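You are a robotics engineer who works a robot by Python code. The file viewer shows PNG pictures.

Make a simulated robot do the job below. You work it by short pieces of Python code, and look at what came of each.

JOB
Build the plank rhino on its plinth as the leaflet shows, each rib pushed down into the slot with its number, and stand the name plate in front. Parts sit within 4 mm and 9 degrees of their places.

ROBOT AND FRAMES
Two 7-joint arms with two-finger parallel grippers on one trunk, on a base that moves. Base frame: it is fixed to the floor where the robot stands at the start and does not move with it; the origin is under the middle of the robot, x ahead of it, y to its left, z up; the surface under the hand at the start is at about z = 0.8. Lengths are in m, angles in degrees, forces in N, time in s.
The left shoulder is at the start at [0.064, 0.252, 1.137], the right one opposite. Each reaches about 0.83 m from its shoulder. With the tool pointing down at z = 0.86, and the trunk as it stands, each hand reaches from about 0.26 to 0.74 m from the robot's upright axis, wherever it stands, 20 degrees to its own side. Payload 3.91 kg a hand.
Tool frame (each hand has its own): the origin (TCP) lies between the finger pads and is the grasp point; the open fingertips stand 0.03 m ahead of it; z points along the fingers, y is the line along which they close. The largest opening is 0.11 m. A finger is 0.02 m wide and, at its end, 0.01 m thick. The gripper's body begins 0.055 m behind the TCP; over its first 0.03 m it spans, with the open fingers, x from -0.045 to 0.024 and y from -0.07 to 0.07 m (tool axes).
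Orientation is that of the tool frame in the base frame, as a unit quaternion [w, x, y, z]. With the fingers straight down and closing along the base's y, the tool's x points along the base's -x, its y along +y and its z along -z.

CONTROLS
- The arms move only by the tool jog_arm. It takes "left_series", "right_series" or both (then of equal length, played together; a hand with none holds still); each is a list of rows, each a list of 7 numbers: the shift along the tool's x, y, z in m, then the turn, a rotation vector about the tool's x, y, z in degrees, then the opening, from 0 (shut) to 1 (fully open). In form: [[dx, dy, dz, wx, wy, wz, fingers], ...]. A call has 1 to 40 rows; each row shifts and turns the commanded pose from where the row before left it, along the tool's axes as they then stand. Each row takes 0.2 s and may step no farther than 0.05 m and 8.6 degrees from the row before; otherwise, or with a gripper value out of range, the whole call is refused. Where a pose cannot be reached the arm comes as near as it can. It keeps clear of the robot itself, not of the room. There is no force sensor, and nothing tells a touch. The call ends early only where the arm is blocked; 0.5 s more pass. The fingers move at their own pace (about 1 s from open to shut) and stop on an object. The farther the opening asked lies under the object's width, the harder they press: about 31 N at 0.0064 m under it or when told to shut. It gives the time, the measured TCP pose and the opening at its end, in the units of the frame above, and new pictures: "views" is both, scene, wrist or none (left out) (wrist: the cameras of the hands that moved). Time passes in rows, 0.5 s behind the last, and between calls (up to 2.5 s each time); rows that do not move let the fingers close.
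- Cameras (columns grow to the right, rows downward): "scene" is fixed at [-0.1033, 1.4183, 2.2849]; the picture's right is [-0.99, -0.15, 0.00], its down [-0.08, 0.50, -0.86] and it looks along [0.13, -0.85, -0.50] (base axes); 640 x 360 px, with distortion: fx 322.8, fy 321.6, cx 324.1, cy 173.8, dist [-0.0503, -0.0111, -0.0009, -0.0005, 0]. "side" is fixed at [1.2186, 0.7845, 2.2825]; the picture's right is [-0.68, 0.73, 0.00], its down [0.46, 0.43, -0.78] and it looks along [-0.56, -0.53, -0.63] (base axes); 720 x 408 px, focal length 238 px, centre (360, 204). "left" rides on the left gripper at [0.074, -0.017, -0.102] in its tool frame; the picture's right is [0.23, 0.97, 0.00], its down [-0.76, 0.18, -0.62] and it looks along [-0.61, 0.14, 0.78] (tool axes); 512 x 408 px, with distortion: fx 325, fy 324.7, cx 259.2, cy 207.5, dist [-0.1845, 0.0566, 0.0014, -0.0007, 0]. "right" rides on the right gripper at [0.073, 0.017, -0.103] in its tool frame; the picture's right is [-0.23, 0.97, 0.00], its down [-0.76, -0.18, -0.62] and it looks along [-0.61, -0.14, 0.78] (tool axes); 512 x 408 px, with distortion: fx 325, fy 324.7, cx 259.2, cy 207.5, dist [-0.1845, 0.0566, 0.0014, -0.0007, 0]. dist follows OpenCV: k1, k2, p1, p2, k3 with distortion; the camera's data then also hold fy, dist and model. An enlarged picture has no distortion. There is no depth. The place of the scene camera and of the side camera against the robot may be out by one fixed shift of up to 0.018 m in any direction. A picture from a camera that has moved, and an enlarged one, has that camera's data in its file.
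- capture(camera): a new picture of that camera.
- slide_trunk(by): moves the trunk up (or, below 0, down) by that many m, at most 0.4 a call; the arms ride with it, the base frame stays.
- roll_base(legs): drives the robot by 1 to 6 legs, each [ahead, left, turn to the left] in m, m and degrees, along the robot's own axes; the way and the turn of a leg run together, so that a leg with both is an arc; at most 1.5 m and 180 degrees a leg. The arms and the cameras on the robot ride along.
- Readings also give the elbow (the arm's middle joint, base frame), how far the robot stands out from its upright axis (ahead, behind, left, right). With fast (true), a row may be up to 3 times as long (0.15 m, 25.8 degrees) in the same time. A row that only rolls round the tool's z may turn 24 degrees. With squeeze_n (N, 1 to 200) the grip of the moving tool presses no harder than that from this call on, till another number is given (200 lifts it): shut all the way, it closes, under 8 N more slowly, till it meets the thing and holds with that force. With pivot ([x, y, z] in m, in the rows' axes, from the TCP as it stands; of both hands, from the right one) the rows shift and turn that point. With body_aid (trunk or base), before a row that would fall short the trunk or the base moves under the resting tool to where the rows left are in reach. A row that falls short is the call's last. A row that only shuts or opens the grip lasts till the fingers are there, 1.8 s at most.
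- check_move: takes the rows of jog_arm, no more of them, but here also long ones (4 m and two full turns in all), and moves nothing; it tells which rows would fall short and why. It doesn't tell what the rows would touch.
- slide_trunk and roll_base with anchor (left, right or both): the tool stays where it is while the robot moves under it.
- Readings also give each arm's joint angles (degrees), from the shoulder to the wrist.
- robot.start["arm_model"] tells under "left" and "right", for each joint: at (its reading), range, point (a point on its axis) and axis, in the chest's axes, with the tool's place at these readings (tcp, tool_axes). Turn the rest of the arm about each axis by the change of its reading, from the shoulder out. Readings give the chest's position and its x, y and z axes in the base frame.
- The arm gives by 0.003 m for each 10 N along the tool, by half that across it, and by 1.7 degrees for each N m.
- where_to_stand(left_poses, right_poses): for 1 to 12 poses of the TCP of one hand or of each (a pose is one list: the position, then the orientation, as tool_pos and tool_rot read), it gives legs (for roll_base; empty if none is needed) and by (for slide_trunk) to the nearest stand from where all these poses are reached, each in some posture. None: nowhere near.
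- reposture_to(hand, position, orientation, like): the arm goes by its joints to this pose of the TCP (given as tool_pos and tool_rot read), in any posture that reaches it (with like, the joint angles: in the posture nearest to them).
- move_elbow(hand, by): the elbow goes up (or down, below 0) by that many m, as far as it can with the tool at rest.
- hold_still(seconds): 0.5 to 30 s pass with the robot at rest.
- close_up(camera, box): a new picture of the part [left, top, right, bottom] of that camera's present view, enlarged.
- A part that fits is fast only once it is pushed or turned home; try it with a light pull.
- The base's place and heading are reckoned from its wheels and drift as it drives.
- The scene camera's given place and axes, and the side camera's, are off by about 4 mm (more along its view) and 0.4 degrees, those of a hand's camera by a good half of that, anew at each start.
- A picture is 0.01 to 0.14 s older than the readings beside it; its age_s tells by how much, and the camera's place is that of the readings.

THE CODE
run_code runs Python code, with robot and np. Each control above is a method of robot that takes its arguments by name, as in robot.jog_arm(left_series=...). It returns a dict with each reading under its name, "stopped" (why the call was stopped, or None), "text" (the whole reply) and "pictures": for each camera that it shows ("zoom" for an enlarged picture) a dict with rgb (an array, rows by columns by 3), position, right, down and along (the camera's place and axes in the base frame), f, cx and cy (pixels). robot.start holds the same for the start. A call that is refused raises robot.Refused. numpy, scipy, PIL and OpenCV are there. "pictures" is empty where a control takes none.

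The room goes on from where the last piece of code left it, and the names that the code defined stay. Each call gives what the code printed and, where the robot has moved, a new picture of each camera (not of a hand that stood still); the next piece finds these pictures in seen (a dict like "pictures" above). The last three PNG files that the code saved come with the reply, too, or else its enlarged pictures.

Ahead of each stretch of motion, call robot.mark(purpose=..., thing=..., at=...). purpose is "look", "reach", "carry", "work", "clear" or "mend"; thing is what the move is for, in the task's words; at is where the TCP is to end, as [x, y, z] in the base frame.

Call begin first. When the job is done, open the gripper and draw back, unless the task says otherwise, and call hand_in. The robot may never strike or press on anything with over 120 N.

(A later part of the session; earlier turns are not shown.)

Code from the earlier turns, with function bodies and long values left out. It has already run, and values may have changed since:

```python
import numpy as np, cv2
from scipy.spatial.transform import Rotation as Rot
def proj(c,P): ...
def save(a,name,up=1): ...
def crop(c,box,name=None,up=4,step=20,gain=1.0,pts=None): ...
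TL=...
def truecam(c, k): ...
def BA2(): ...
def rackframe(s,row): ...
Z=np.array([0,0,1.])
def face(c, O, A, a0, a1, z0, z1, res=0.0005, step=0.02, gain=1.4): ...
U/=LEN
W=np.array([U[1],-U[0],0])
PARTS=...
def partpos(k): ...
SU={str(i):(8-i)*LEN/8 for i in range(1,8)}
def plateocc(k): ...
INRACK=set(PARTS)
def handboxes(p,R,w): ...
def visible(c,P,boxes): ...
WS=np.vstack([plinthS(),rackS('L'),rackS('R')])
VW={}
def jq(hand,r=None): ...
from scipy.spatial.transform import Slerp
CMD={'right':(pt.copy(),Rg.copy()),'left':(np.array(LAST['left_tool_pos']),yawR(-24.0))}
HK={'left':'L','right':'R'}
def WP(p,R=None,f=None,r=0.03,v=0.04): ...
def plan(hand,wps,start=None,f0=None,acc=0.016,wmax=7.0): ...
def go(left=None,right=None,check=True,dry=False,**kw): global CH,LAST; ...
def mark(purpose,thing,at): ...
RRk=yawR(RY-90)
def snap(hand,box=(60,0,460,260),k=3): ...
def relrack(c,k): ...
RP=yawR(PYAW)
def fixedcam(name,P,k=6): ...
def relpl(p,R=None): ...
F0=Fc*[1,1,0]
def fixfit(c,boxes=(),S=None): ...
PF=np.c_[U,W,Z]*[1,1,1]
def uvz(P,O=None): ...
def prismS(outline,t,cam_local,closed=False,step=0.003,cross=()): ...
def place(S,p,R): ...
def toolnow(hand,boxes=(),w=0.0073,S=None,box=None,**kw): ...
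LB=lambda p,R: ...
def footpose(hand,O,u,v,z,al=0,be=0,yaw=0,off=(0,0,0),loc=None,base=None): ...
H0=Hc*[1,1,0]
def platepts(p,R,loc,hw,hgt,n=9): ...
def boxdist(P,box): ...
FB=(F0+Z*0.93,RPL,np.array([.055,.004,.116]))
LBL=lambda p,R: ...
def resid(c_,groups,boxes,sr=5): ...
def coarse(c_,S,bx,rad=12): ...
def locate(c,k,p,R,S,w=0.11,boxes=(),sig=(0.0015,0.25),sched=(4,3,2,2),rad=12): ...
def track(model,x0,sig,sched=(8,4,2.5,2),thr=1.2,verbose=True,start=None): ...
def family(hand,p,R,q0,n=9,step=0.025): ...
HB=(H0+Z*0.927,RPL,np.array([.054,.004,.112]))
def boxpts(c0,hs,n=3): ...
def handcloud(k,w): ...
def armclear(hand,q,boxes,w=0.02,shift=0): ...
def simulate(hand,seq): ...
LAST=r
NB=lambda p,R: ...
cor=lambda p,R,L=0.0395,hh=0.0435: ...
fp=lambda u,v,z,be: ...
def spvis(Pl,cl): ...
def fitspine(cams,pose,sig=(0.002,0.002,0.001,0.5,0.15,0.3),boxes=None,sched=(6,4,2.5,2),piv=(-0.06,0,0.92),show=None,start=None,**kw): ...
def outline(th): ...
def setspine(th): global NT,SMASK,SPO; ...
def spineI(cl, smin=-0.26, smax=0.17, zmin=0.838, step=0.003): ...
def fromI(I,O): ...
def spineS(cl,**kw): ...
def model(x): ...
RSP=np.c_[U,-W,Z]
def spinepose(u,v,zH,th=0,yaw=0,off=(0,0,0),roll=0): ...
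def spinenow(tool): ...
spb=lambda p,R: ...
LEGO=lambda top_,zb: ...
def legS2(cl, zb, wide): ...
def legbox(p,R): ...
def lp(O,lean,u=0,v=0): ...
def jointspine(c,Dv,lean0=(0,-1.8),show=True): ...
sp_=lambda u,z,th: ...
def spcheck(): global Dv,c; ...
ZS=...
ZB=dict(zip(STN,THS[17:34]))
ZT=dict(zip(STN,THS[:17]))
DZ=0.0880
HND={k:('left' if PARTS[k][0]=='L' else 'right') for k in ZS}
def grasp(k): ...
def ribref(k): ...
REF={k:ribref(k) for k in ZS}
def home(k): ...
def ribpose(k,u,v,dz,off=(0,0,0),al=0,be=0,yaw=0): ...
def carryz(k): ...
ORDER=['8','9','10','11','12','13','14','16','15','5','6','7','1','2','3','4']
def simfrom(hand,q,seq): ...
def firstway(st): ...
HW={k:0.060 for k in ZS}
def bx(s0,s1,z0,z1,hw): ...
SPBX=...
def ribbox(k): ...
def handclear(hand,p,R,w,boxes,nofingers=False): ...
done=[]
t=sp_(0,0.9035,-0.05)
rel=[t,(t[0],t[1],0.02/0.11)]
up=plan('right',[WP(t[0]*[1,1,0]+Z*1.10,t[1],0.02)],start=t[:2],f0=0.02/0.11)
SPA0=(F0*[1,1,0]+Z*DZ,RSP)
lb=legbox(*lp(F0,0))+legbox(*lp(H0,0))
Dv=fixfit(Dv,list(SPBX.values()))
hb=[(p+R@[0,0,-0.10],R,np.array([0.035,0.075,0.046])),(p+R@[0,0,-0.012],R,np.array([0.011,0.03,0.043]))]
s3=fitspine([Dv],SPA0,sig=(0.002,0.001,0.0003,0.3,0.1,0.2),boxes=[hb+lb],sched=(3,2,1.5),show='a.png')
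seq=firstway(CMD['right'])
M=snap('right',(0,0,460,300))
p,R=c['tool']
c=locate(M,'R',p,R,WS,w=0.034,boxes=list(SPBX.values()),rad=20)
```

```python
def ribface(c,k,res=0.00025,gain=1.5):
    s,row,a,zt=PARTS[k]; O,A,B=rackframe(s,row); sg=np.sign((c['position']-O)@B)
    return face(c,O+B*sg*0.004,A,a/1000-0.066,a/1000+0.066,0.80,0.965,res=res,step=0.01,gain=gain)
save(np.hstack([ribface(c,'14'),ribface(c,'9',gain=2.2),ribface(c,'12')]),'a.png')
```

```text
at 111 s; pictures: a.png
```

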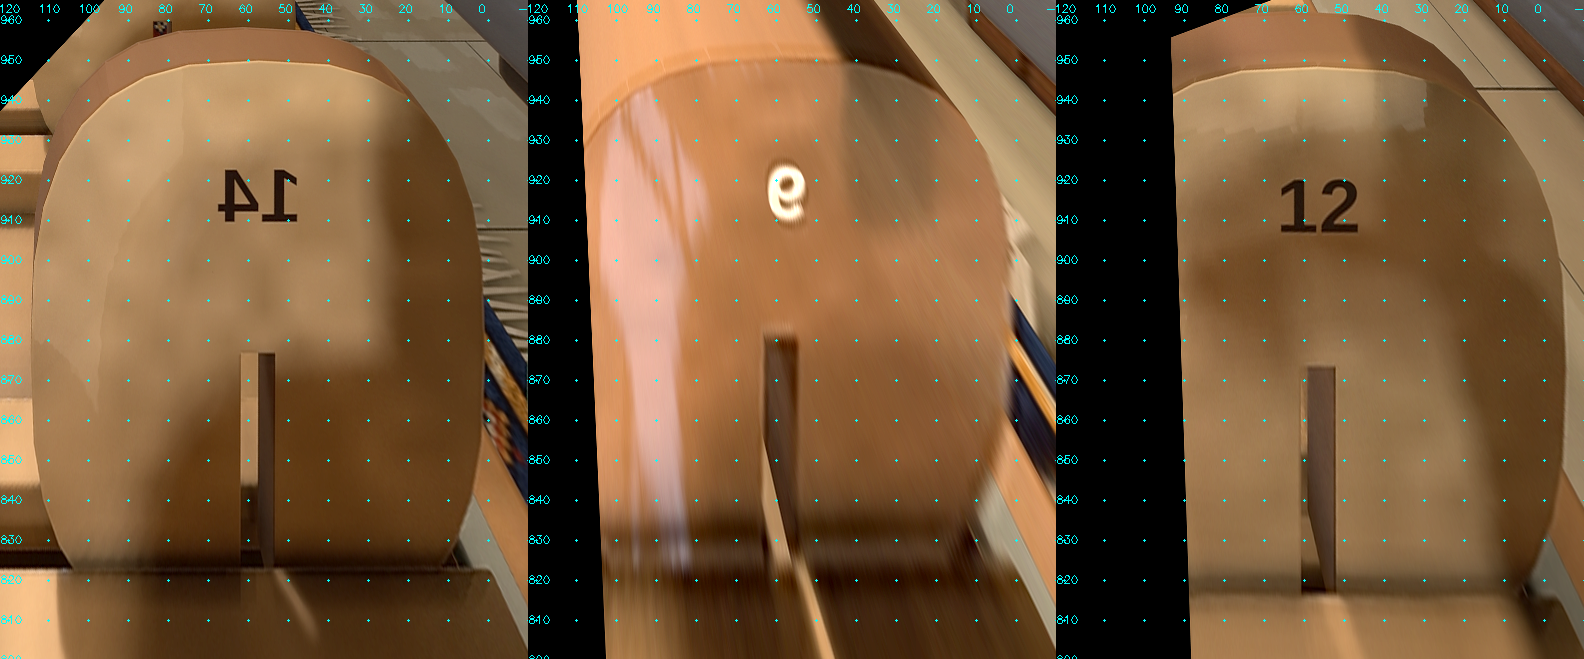

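```python
for k in('9','10','12','14'): PARTS[k]=PARTS[k][:2]+(57.2,PARTS[k][3])
for k in('1','5','6'): PARTS[k]=PARTS[k][:2]+(179.2,PARTS[k][3])
g,R=grasp('8'); mark('reach','rib 8',g)
go(left=plan('left',[WP(g,R,v=0.025)]))
def atrib(k,w=0.034,nb=()):
    hand=HND[k]; K=HK[hand]
    M=snap(hand,(0,0,460,260) if hand=='right' else (52,0,512,260)); c=truecam(M,K); p,R=c['tool']
    c=locate(M,K,p,R,WS,w=w,boxes=list(SPBX.values()),rad=20); relrack(c,k); print('seen-cmd (tool axes)',((c['tool'][0]-CMD[hand][0])@R*1e3).round(2)); VW['g'+k]=c
    crop(c,(0,0,c['rgb'].shape[1],c['rgb'].shape[0]),'a.png',up=1,step=200,gain=1.5,pts=c['found'])
    save(np.hstack([ribface(c,j,gain=2.0 if j==k else 1.5) for j in (k,)+tuple(nb)]),'b.png'); return c
c=atrib('8',0.03,('13','11'))
```

```text
left t=112.2 rows=5 pos [0.7352 0.5126 0.9641] err mm [-1.8 -1.1  1.1] deg [-0.22  0.13  0.06] w 0.0306 q [104, 94, -105, 105, -94, 76, -79]
  edges [33] of [35] rms 0.42
  coarse [-3.  2.] shift mm [-0.94 -0.57  0.57] turn deg [-0.02  0.09  0.14] sd [0.48 0.55 0.25] [0.19 0.17 0.08]
8 tool a 189.4 b -2.16 z 0.9637 tool z axis in A,B deg [-0.38 -0.05] yaw 0.17
seen-cmd (tool axes) [ 0.06  2.16 -0.74]
at 112 s; pictures: scene, left, side, a.png, b.png
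```

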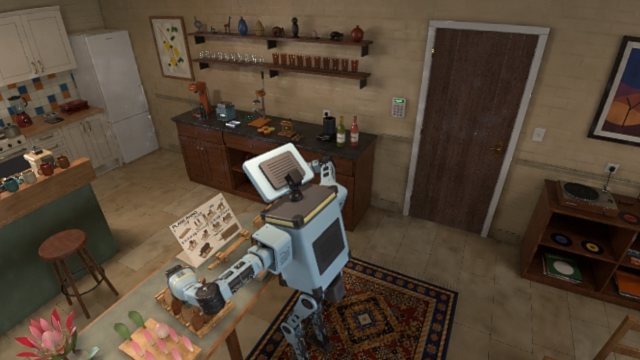

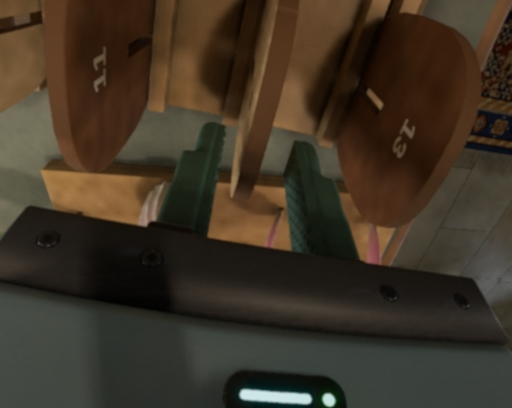

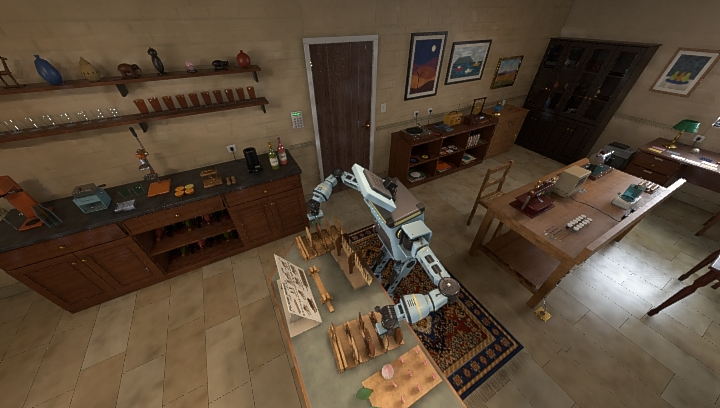

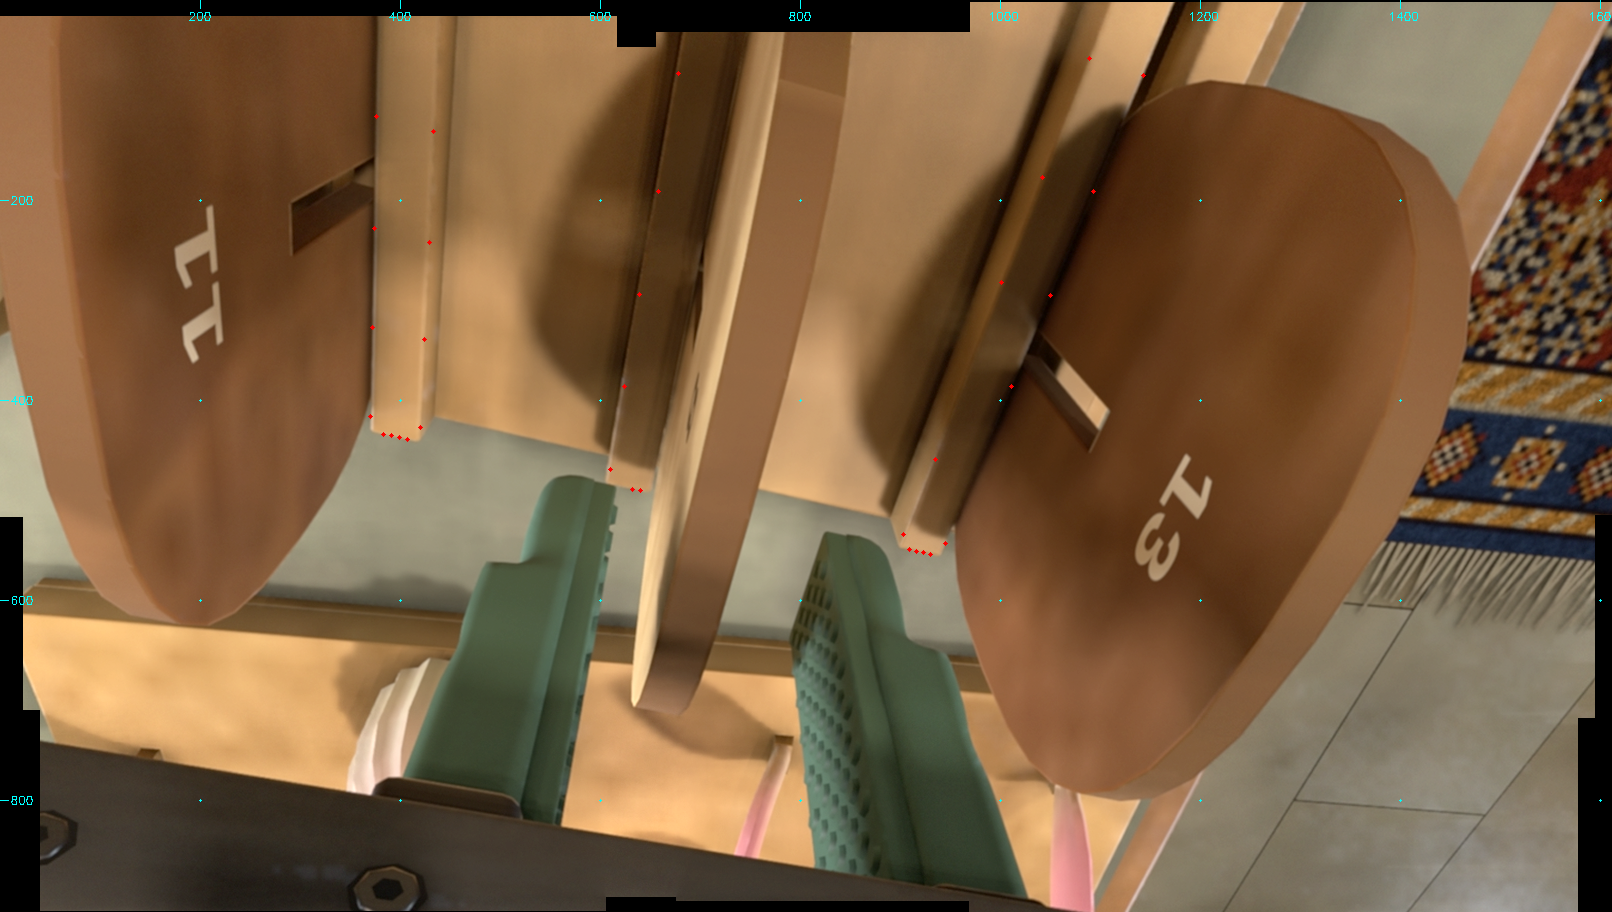

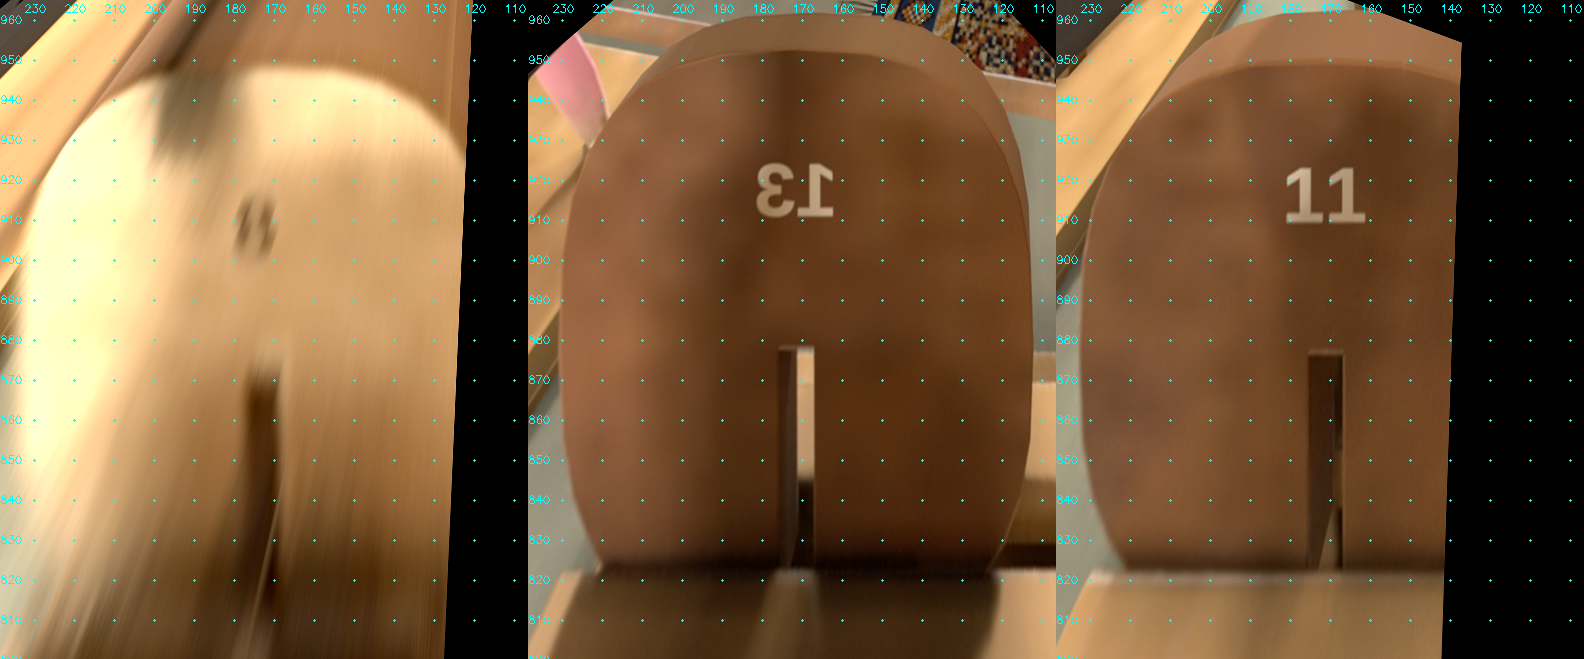

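```python
for k in('7','8','11','13'): PARTS[k]=PARTS[k][:2]+(171.4,PARTS[k][3])
for k in('2','3','4','15','16'): PARTS[k]=PARTS[k][:2]+(49.4,PARTS[k][3])
PARTS['11']=PARTS['11'][:3]+(0.9485,); ZS['11']=876.5; PARTS['8']=PARTS['8'][:3]+(0.952,); ZS['13']=878.5
DONE=[]; RIBH={}; OFF={'left':np.zeros(3),'right':np.zeros(3)}
def inhand(k,tool):
    """rib frame (origin at its slot's end, axes as an upright tool's) in the tool frame"""
    s,row,a,zt=PARTS[k]; p,R=tool; e=partpos(k)*[1,1,0]+Z*ZS[k]*1e-3; l=R.T@(e-p); l[1]=0
    pit=np.arctan2(-R[2,0],-R[2,2]); RIBH[k]=(l,Rot.from_rotvec([0,pit,0]).as_matrix()); print(' slot end in tool',(l*1e3).round(2),'pitch %.2f'%np.degrees(pit))
def ribpose(k,u,v,dz,off=(0,0,0),al=0,be=0,yaw=0,base=None):
    Rr=Rot.from_rotvec(Z*np.radians(yaw)).as_matrix()@Rot.from_rotvec(-W*np.radians(al)+U*np.radians(be)).as_matrix()@(RP if base is None else base)
    l,Q=RIBH.get(k,(REF[k],np.eye(3))); R=Rr@Q.T
    return (home(k)+PF@(np.array([u,v,dz])-np.array(off))*1e-3-R@l,R,0.0)
def ribcloud(k):
    h=(PARTS[k][3]-0.806)/2; t=np.linspace(0,2*np.pi,40,endpoint=False); sp_=lambda x:np.sign(x)*np.abs(x)**(2/3.2)
    P=np.c_[HW[k]*sp_(np.cos(t)),0*t,h*sp_(np.sin(t))+ZS[k]*1e-3-0.806-h]
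    l,Q=RIBH.get(k,(REF[k],np.eye(3))); return l+np.vstack([P+[0,y,0] for y in(-0.004,0.004)])@Q.T
def world(k=None):
    B=dict(SPBX,**{'r'+j:ribbox(j) for j in DONE}); B.update({'k'+j:plateocc(j) for j in INRACK if j!=k}); return B
def pathclear(hand,seq,k=None,skip=None,w=None):
    B=world(k); best=(999,None,None)
    for i,(p,R,f) in enumerate(seq):
        ww=max(0.008,f*0.11); P=np.vstack([handcloud(HK[hand],ww)]+([ribcloud(k)] if k else [np.array([[x,s*(ww/2+y),0.03] for x in(-0.01,0.01) for y in(0,0.01) for s in(-1,1)])]))
        P=p+P@R.T
        for n,b in B.items():
            if skip and n in skip: continue
            d=1e3*boxdist(P,b)
            if d<best[0]: best=(round(d,1),n,i)
    return best
def dense(seq,st,n=3):
    out=[]; a=st
    for b in seq:
        sl=Slerp([0,1],Rot.from_matrix(np.array([a[1],b[1]])))
        out+=[(a[0]+(b[0]-a[0])*t,sl(t).as_matrix(),b[2]) for t in np.linspace(0,1,n+1)[1:]]; a=b
    return out
def botz(k): return ZS[k]*1e-3-0.806   # slot depth
def carry(k,st,hv,need=14,verbose=True):
    hand=HND[k]; g,R=st; res=[]
    top_=hv[0]*[1,1,0]
    for cb in(1.062,1.045,1.03,1.015):
        cz=cb+botz(k)+RIBH[k][0][2]
        if cz<hv[0][2]+0.008: continue
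        for h1 in(0.07,0.11,0.15,0.19,0.23):
            for f in(0.35,0.55,0.8):
                if g[2]+h1>cz+0.001: continue
                m=(g*(1-f)+top_*f)*[1,1,0]+Z*cz; Rm=Slerp([0,1],Rot.from_matrix(np.array([R,hv[1]])))(min(1,f+0.15)).as_matrix()
                wps=[WP(g+Z*0.02,R,v=0.014,r=0.002),WP(g+Z*h1,R,r=min(0.06,h1-0.03)),WP(m,Rm,r=0.08),WP(top_+Z*cz,hv[1],r=0.012)]
                s=plan(hand,wps,start=st,f0=0); L=sum(np.linalg.norm(b[0]-a[0]) for a,b in zip([st]+s,s))
                res.append((L+cz-hv[0][2],cb,h1,f,wps,s))
    res.sort(key=lambda r:r[0])
    for L,cb,h1,f,wps,s in res:
        cl=pathclear(hand,dense(s,st,2),k)
        if cl[0]<need: continue
        s=plan(hand,wps+[WP(hv[0],hv[1],v=0.018)],start=st,f0=0); Q,E,m=simfrom(hand,jq(hand),s)
        if E>5e-4 or m[[0,1,3,4,5,6]].min()<2: continue
        if verbose: print(' carry: bottom at',cb,'lift',h1,'f',f,'rows',len(s),'clear',cl,'joint margin',m.round().astype(int))
        return s
    raise RuntimeError('no path')
def close(k,c,db=None):
    hand=HND[k]; s,row,a,zt=PARTS[k]; O,A,B=rackframe(s,row); p,R=c['tool']; inhand(k,c['tool'])
    db=-(p-O)@B if db is None else db; g=CMD[hand][0]+B*db; Rg=CMD[hand][1]
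    return [(g,Rg,0.018/0.11),(g,Rg,0.0)]
cl=close('8',c,0.0018)
hv=ribpose('8',0,0,1e3*(ZT['8']*1e-3+DZ+0.010+botz('8')-home('8')[2])); print(relpl(*hv[:2]))
seq=carry('8',cl[-1][:2],hv)
go(left=cl)
print(LAST['left_grip_width'])
```

```text
slot end in tool [17.48  0.   85.36] pitch -0.38
u -23.06 v 18.05 z 1.2057 | z-axis toward U 0.00 W -0.38, yaw -0.00
 carry: bottom at 1.062 lift 0.07 f 0.55 rows 21 clear (np.float64(16.1), 'F', 35) joint margin [44 44 43 17 70  9 92]
left t=112.9 rows=2 pos [0.7379 0.5129 0.9622] err mm [-0.7 -0.  -0.8] deg [-0.22  0.13  0.06] w 0.007 q [104, 94, -105, 105, -94, 76, -79]
0.007
at 113 s; pictures: scene, left, side
```

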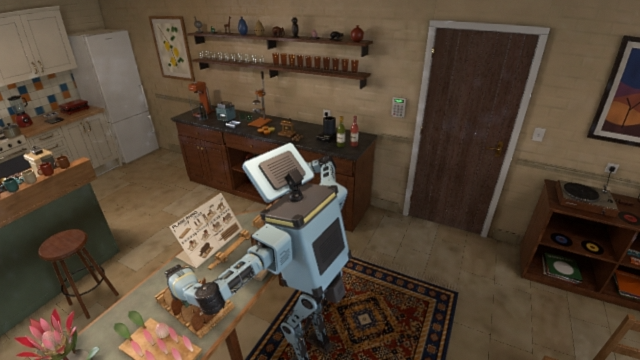

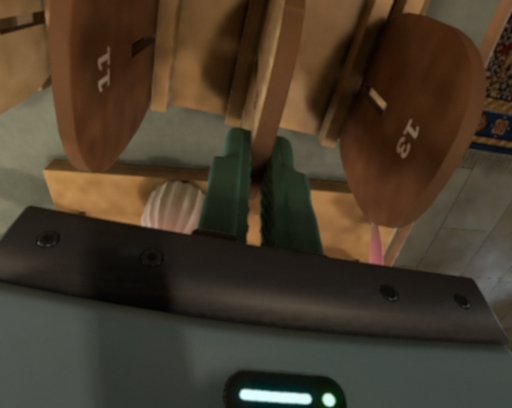

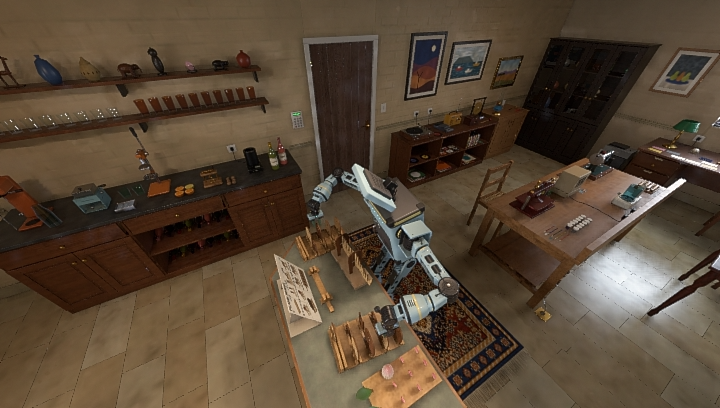

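```python
def gripped(k):
    hand=HND[k]; K=HK[hand]
    M=snap(hand,(0,0,460,260) if hand=='right' else (52,0,512,260)); c=truecam(M,K); p,R=c['tool']
    c=locate(M,K,p,R,WS,w=0.008,boxes=list(SPBX.values()),rad=20); relrack(c,k); inhand(k,c['tool']); VW['h'+k]=c; return c
def hover1(k,**kw): return ribpose(k,0,0,1e3*(ZT[k]*1e-3+DZ+0.010+botz(k)-home(k)[2]),**kw)
def ribS(cl,k):
    d=botz(k)-0.008; return prismS([(-0.00425,-d),(-0.00425,0),(0.00425,0),(0.00425,-d)],0.008,cl,step=0.002)
def ribframe(k,tool):
    p,R=tool; l,Q=RIBH[k]; return p+R@l,R@Q@np.diag([1,-1,-1])
def heldbox(k,tool,grow=0.0):
    e,Rr=ribframe(k,tool); h=(PARTS[k][3]-0.806)/2; return (e+Rr@[0,0,h-botz(k)],Rr,np.array([HW[k],0.004+grow,h]))
SPA=s3
def legocc(): return legbox(*lp(F0,0))+legbox(*lp(H0,0))+[(O*[1,1,0]+Z*z+W*s*0.03,PF,np.array([0.0045,0.0255,0.04])) for O,z in((F0,1.006),(H0,0.999)) for s in(-1,1)]
def ribocc():
    out=[]
    for j in DONE:
        c0,Rb,hs=ribbox(j); out.append((c0,Rb,hs+[0.0006,0.001,0.001]))
    return out
def look(k,side=True,w=0.008,held=True,sched=(14,8,4,2.5,2),show=True,start=None):
    global c,Dv,TL
    hand=HND[k]; K=HK[hand]; M=snap(hand,(0,0,460,260) if hand=='right' else (52,0,512,260)); c=truecam(M,K); p,R=c['tool']
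    occ=legocc()+ribocc()+([heldbox(k,(p,R),0.001)] if held else [])
    e=home(k); pv=(SU[k],0,ZT[k]*1e-3)
    s_=fitspine([c],SPA,sig=(0.002,0.002,0.0012,0.25,0.25,0.35),boxes=[handboxes(p,R,w)+occ],sched=sched,piv=pv,show='a.png' if show else None,smin=SU[k]-0.13,smax=min(0.17,SU[k]+0.13),start=start)
    # tool pose in the frame in which the spine is at its design place
    Q=SPA0[1]@s_[1].T; TL=(SPA0[0]+Q@(p-s_[0]),Q@R); e_,Rr=ribframe(k,TL)
    off=uvz(TL[0],CMD[hand][0]); print(' seen-cmd',off.round(2),' slot end',uvz(e_,e).round(2),' mouth',uvz(e_-Rr[:,2]*botz(k),e).round(2),'lean U %.2f W %.2f yaw %.2f'%(np.degrees(Rr[:,2]@U),np.degrees(Rr[:,2]@W),np.degrees(Rr[:,0]@U)))
    if side:
        Dv=fixedcam('side',[H0+Z*0.82-U*0.08,F0+Z*1.2+U*0.22,F0+Z*0.82+U*0.22,H0+Z*1.2-U*0.08])
        Q2=SPA[1]@s_[1].T; tw=(SPA[0]+Q2@(p-s_[0]),Q2@R); e_,Rr=ribframe(k,tw); S=ribS(Rr.T@(Dv['position']-e_),k); Ss=spineS(SPA[1].T@(Dv['position']-SPA[0]))
        hb=[(p+R@[0,0,-0.10],R,np.array([0.035,0.075,0.046])),(p+R@[0,0,-0.012],R,np.array([0.011,0.02,0.043]))]
        def model(x):
            D2=dict(Dv,cx=Dv['cx']+x[0],cy=Dv['cy']+x[1]); e2=e_+W*x[2]+Z*x[3]
            return [(D2,place(S,e2,Rr),legocc()+ribocc()+hb+[SPBX['back']]),(D2,place(Ss,*SPA),occ+hb)]
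        x,sd,D=track(model,np.zeros(4),[1,1,0.002,0.002],(4,3,2,1.5)); print(' side: rib off by v %.2f z %.2f'%(x[2]*1e3,x[3]*1e3),'sd',(sd[2:]*1e3).round(2),'shift',x[:2].round(2))
        Mo=model(x); u,v=proj(Dv,e_); crop(Dv,(u-110,v-130,u+110,v+130),'b.png',up=4,step=200,gain=1.6,pts=np.vstack([proj(Mo[i][0],Mo[i][1][D[i][0],:3]) for i in(0,1)]))
    return off
c=gripped('8'); hv=hover1('8'); seq=carry('8',CMD['left'],hv)
mark('carry','rib 8',ribpose('8',0,0,0)[0]); go(left=seq); INRACK.discard('8')
off=look('8')
```

```text
edges [31] of [33] rms 0.37
  coarse [-11.   1.] shift mm [-2.26  0.41 -0.6 ] turn deg [0.01 0.08 0.16] sd [0.47 0.54 0.26] [0.19 0.17 0.08]
8 tool a 190.2 b -0.76 z 0.9621 tool z axis in A,B deg [-0.21 -0.02] yaw 0.17
 slot end in tool [18.48  0.   83.72] pitch -0.21
 carry: bottom at 1.062 lift 0.07 f 0.55 rows 21 clear (np.float64(16.1), 'F', 36) joint margin [44 44 43 17 70 10 92]
left t=117.5 rows=21 pos [0.521  0.042  1.2049] err mm [ 0.1 -0.3  0.8] deg [ 0.06 -0.22  0.27] w 0.007 q [126, 21, -86, 113, -65, 92, -78]
  edges [648] of [660] rms 0.39
  spine shift (s, toward robot, z) mm [-1.63 -1.31 -2.85] turn [-0.22 -0.03 -0.26] sd [0.04 0.04 0.13] [0.05 0.05 0.01]
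 seen-cmd [ 0.37 -0.83  3.84]  slot end [  0.45  -0.75 155.17]  mouth [ 0.62 -0.69 82.67] lean U -0.14 W -0.05 yaw -0.36
  edges [95, 569] of [100, 583] rms 0.25
 side: rib off by v 0.27 z -1.31 sd [0.16 1.06] shift [-0.16  0.25]
at 118 s; pictures: scene, left, side, a.png, b.png
```

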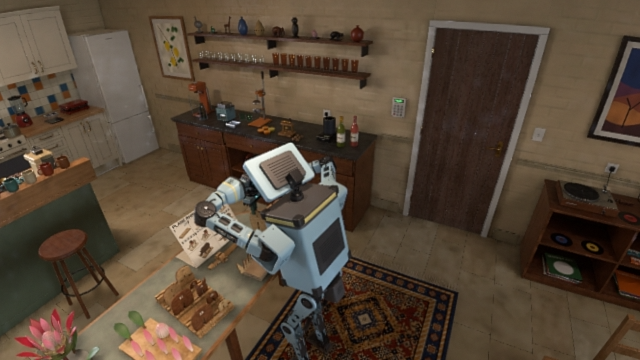

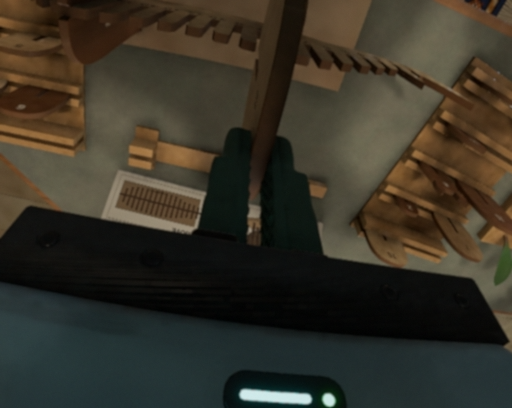

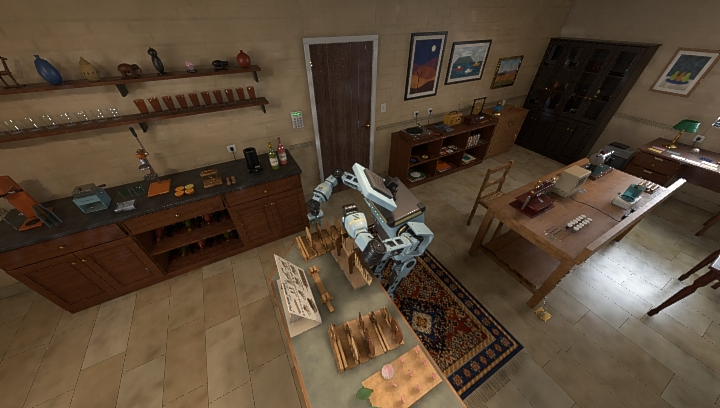

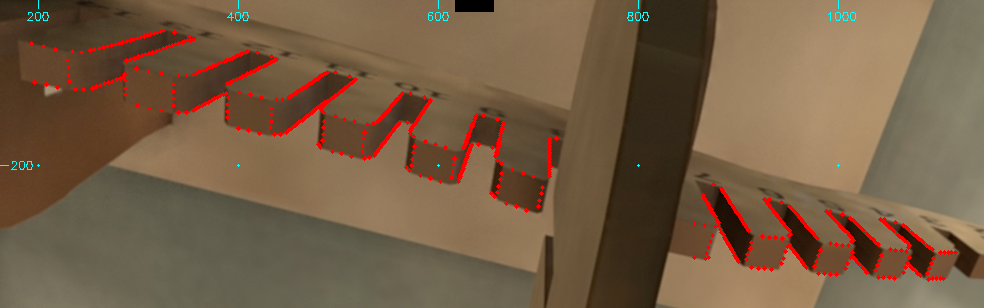

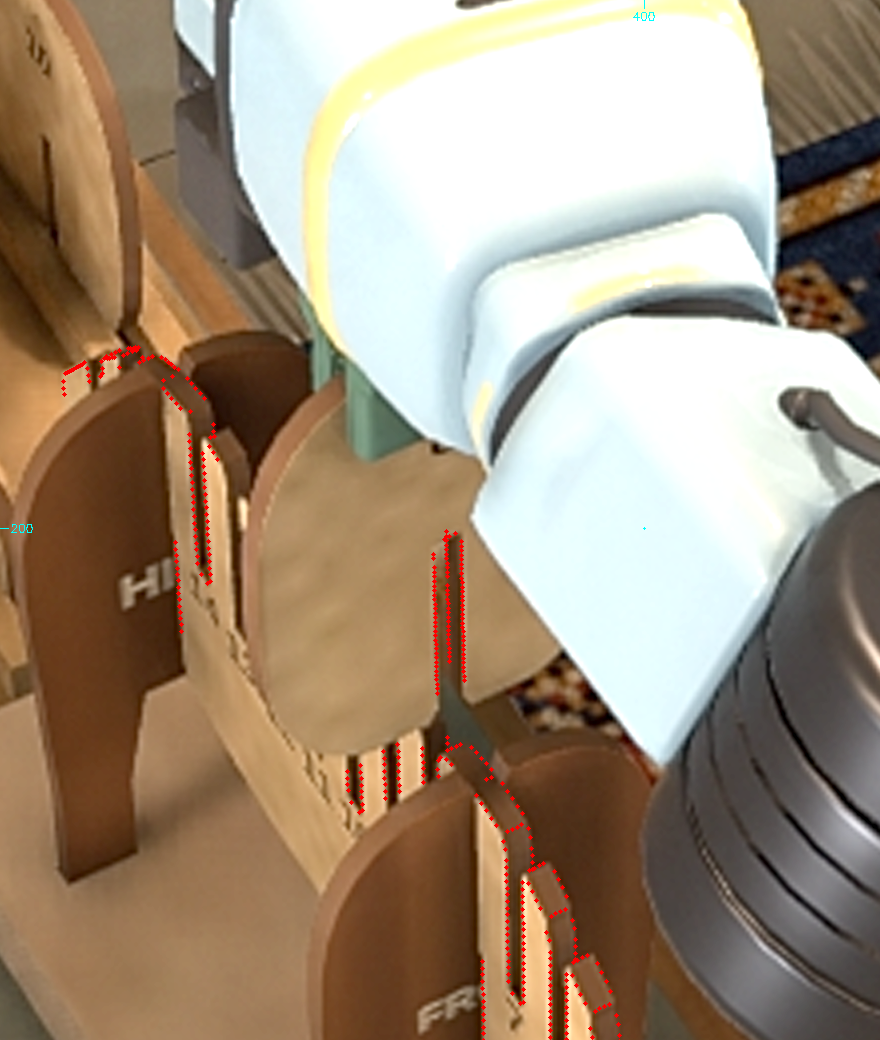

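```python
def eng(k): return max(botz(k)*1e3,ZT[k]-ZB[k]+2)
o=(0.4,-0.6,2.0)
t=ribpose('8',0,0,eng('8')+5,off=o,yaw=-0.3); t1=ribpose('8',0,0,135,off=o,yaw=-0.3)
go(left=plan('left',[WP(t1[0],t1[1],v=0.008,r=0.002),WP(t[0],t[1],v=0.018)]))
off=look('8')
```

```text
left t=119.2 rows=7 pos [0.5221 0.042  1.1272] err mm [ 0.8  0.3 -1. ] deg [ 0.17 -0.23  0.12] w 0.007 q [120, 21, -92, 118, -74, 86, -76]
  edges [622] of [633] rms 0.44
  spine shift (s, toward robot, z) mm [-0.94 -1.09 -2.31] turn [-0.39  0.18 -0.07] sd [0.04 0.03 0.08] [0.04 0.04 0.01]
 seen-cmd [ 0.38 -0.11  2.27]  slot end [ 0.25  0.35 77.8 ]  mouth [0.54 0.23 5.31] lean U -0.23 W 0.09 yaw 0.10
  edges [0, 568] of [0, 614] rms 0.29
 side: rib off by v 0.00 z 0.00 sd [2. 2.] shift [-0.11  0.36]
at 119 s; pictures: scene, left, side, a.png, b.png
```

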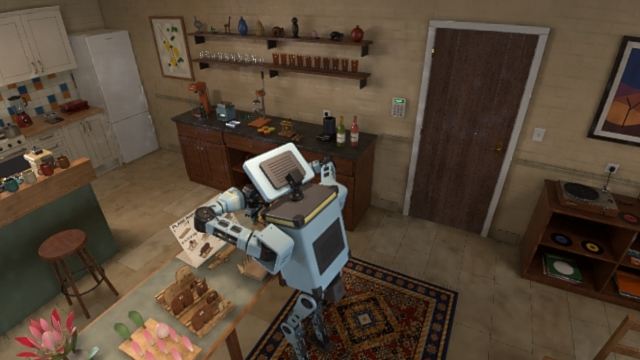

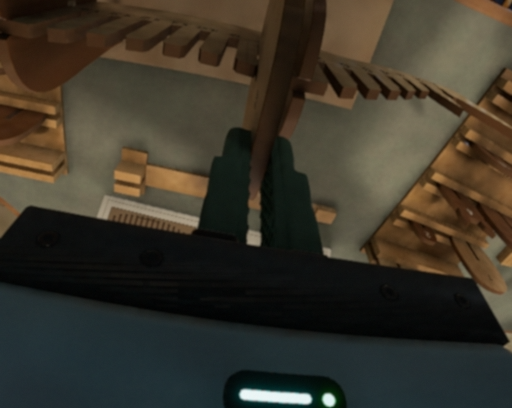

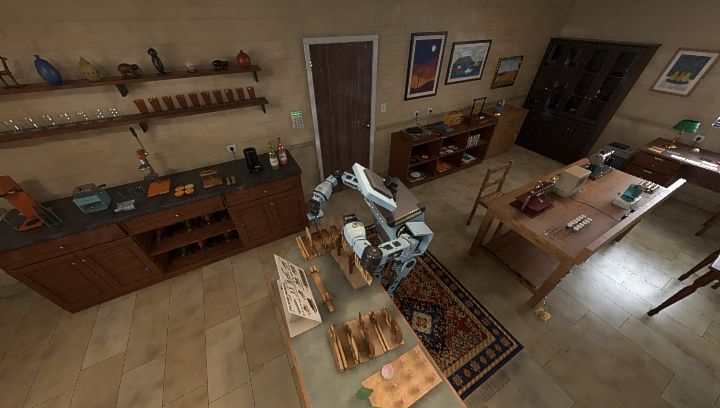

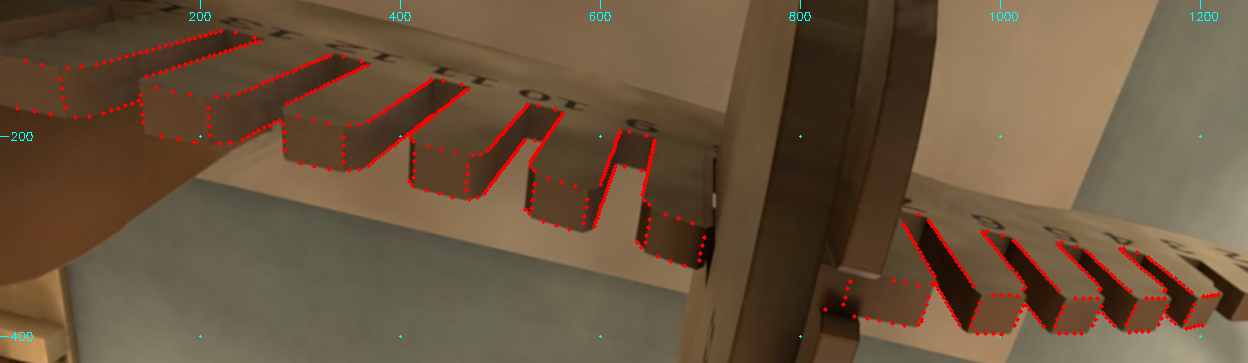

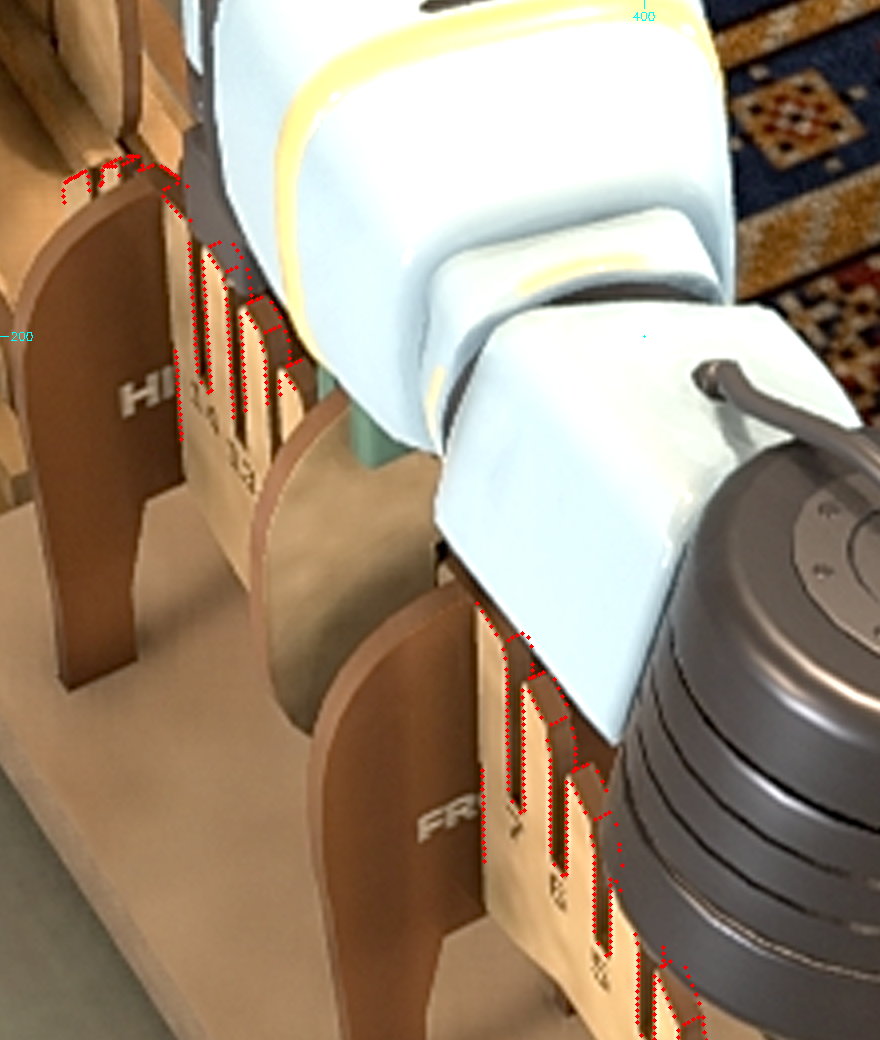

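```python
def seat(k,o,press=2.5,u=0,yaw=0,al=0,be=0,base=None):
    hand=HND[k]; f=lambda dz,uu=0:ribpose(k,uu,0,dz,off=o,yaw=yaw,al=al,be=be,base=base); e=eng(k)
    a=f(e+2,u); b=f(max(e-12,6),0); c_=f(4); d=f(-press)
    mark('work','rib '+k,f(0)[0])
    go(**{hand:plan(hand,[WP(a[0],a[1],v=0.003,r=0.0005),WP(b[0],b[1],v=0.005,r=0.001),WP(c_[0],c_[1],v=0.016,r=0.001),WP(d[0],d[1],v=0.004)])})
seat('8',(0.6,-0.2,2.2),yaw=-0.3)
off=look('8',side=False)
```

```text
left t=121.7 rows=11 pos [0.5206 0.0412 1.0518] err mm [-0.3 -0.4  3.8] deg [ 0.01  0.25 -0.01] w 0.007 q [114, 20, -100, 120, -84, 80, -74]
  edges [356] of [557] rms 0.65
  spine shift (s, toward robot, z) mm [-1.82 -0.32  0.28] turn [ 0.49 -0.61  0.51] sd [0.04 0.05 0.1 ] [0.05 0.04 0.02]
 seen-cmd [0.65 0.34 4.36]  slot end [-0.79  1.01 -0.45]  mouth [ -1.67   1.42 -72.94] lean U 0.69 W -0.32 yaw 0.78
at 122 s; pictures: scene, left, side, a.png
```

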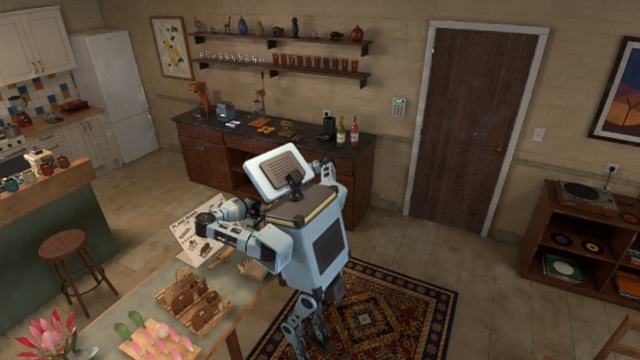

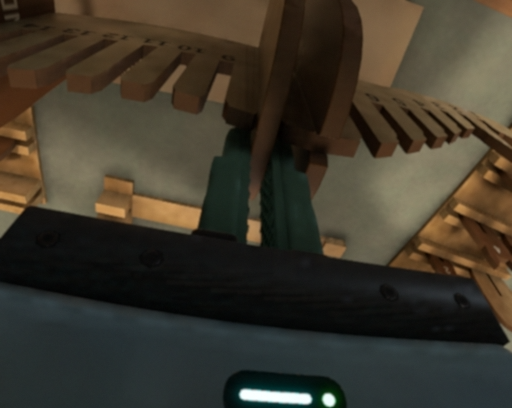

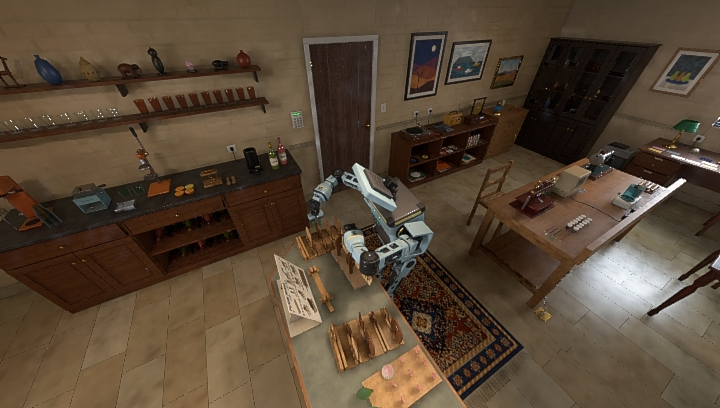

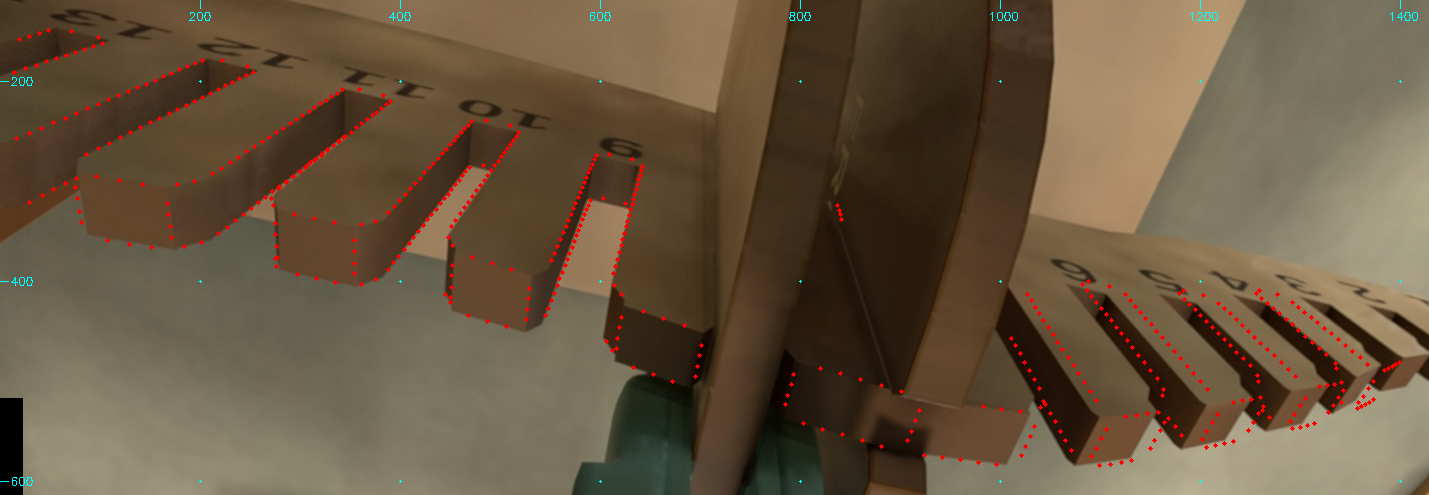

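```python
def fitspine2(c_,pose,boxes,piv,x0s,sig=(0.002,0.002,0.002,0.3,0.3,0.4),show=None,**kw):
    p,R=pose; pv=np.array(piv); S=spineS(R.T@(c_['position']-p),**kw)
    def ps(x):
        R2=R@Rot.from_rotvec(np.radians(x[3:])).as_matrix(); return p+R@pv+R@x[:3]-R2@pv,R2
    vis=visible(c_,place(S,p,R)[:,:3],boxes); S=S[vis]
    model=lambda x:[(c_,place(S,*ps(x)),[])]
    best=None
    for x0 in x0s:
        x,sd,D=track(model,np.zeros(6),sig,(9,6,4,2.5,2),start=x0,verbose=False); i,q,n=D[0]
        r_=((proj(c_,place(S,*ps(x))[i,:3])-q)*n).sum(1); cost=(np.minimum(r_**2,1).sum()+(len(S)-len(i)))/len(S)
        if best is None or cost<best[0]: best=(cost,x,sd,len(i),r_.std())
        if cost<0.2: break
    cost,x,sd,n,rms=best
    print('  spine fit %d/%d rms %.2f cost %.2f shift'%(n,len(S),rms,cost),(x[:3]*1e3).round(2),x[3:].round(2),'sd',(sd[:3]*1e3).round(2))
    if show:
        uv=proj(c_,place(S,*ps(x))[:,:3]); l,t=np.maximum(uv.min(0)-40,0); r_,b=uv.max(0)+[40,90]; crop(c_,(l,t,r_,b),show,up=1,step=200,gain=1.6,pts=uv)
    return ps(x),x
XL={'left':np.r_[-0.001,-0.001,-0.0023,-0.3,0.1,-0.1],'right':np.zeros(6)}
def look(k,w=0.008,held=True,show='a.png',new=True):
    global c,TL
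    hand=HND[k]; K=HK[hand]
    if new: M=snap(hand,(0,0,460,260) if hand=='right' else (52,0,512,260)); c=truecam(M,K)
    p,R=c['tool']; occ=legocc()+ribocc()+([heldbox(k,(p,R),0.0015)] if held else [ribbox(k)]); e=home(k)
    x0s=[XL[hand]+np.r_[a*1e-3,b*1e-3,d*1e-3,0,0,0] for a,b,d in((0,0,0),(1.2,0,0),(-1.2,0,0),(0,1.2,0),(0,-1.2,0),(0,0,2),(0,0,-2),(2.4,0,0),(-2.4,0,0),(1.2,1.2,0),(-1.2,-1.2,0),(1.2,-1.2,0),(-1.2,1.2,0))]
    s_,x=fitspine2(c,SPA,handboxes(p,R,w)+occ,(SU[k],0,ZT[k]*1e-3),x0s,show=show,smin=SU[k]-0.12,smax=min(0.17,SU[k]+0.12)); XL[hand]=x
    Q=SPA0[1]@s_[1].T; TL=(SPA0[0]+Q@(p-s_[0]),Q@R); off=uvz(TL[0],CMD[hand][0]); print(' seen-cmd',off.round(2),end='')
    if held:
        e_,Rr=ribframe(k,TL); print(' slot end',uvz(e_,e).round(2),' mouth',uvz(e_-Rr[:,2]*botz(k),e).round(2),'lean U %.2f W %.2f yaw %.2f'%(np.degrees(Rr[:,2]@U),np.degrees(Rr[:,2]@W),-np.degrees(Rr[:,0]@U)))
    return off
off=look('8',new=False)
```

```text
spine fit 531/544 rms 0.67 cost 0.39 shift [-1.79 -1.28 -1.99] [ 0.    0.13 -0.1 ] sd [0.03 0.03 0.05]
 seen-cmd [ 0.64 -0.5   6.45] slot end [ 0.06 -0.54  1.8 ]  mouth [  0.13  -0.74 -70.69] lean U -0.05 W 0.16 yaw -0.16
at 122 s; pictures: a.png
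```

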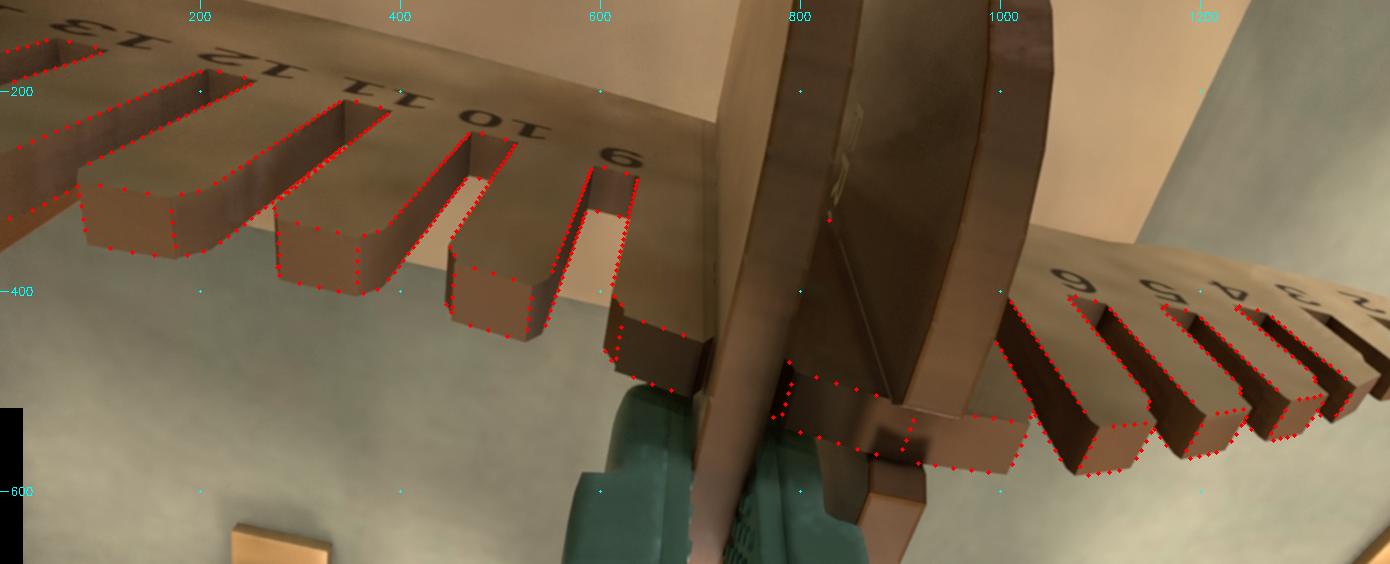

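```python
o=(0.6,-0.2,2.2); f=lambda dz:ribpose('8',0,0,dz,off=o,yaw=-0.3)
go(left=[f(-4.5),f(-6.5)]); off=look('8',show=None); c_a=c
go(left=[f(-1),f(3),f(4.5)]); off=look('8')
```

```text
left t=122.4 rows=2 pos [0.5209 0.0409 1.0516] err mm [-0.  -0.7  7.6] deg [-0.09  0.38 -0.12] w 0.007 q [114, 20, -100, 120, -84, 80, -74]
  spine fit 532/546 rms 0.67 cost 0.39 shift [-2.12 -1.33 -1.29] [ 0.08  0.08 -0.12] sd [0.03 0.03 0.05]
 seen-cmd [ 0.44 -0.4  10.34] slot end [-0.11 -0.5   1.71]  mouth [ -0.04  -0.77 -70.79] lean U -0.06 W 0.21 yaw -0.19
left t=123.4 rows=3 pos [0.5214 0.0419 1.0566] err mm [0.5 0.3 1.6] deg [0.01 0.25 0.23] w 0.007 q [114, 20, -99, 120, -83, 80, -74]
  spine fit 538/552 rms 0.67 cost 0.39 shift [-2.65 -0.73 -1.62] [-0.24  0.14 -0.11] sd [0.03 0.03 0.05]
 seen-cmd [ 0.37 -0.22  3.6 ] slot end [-0.19 -0.4   5.98]  mouth [ -0.11  -0.72 -66.52] lean U -0.06 W 0.26 yaw -0.16
at 123 s; pictures: scene, left, side, a.png
```

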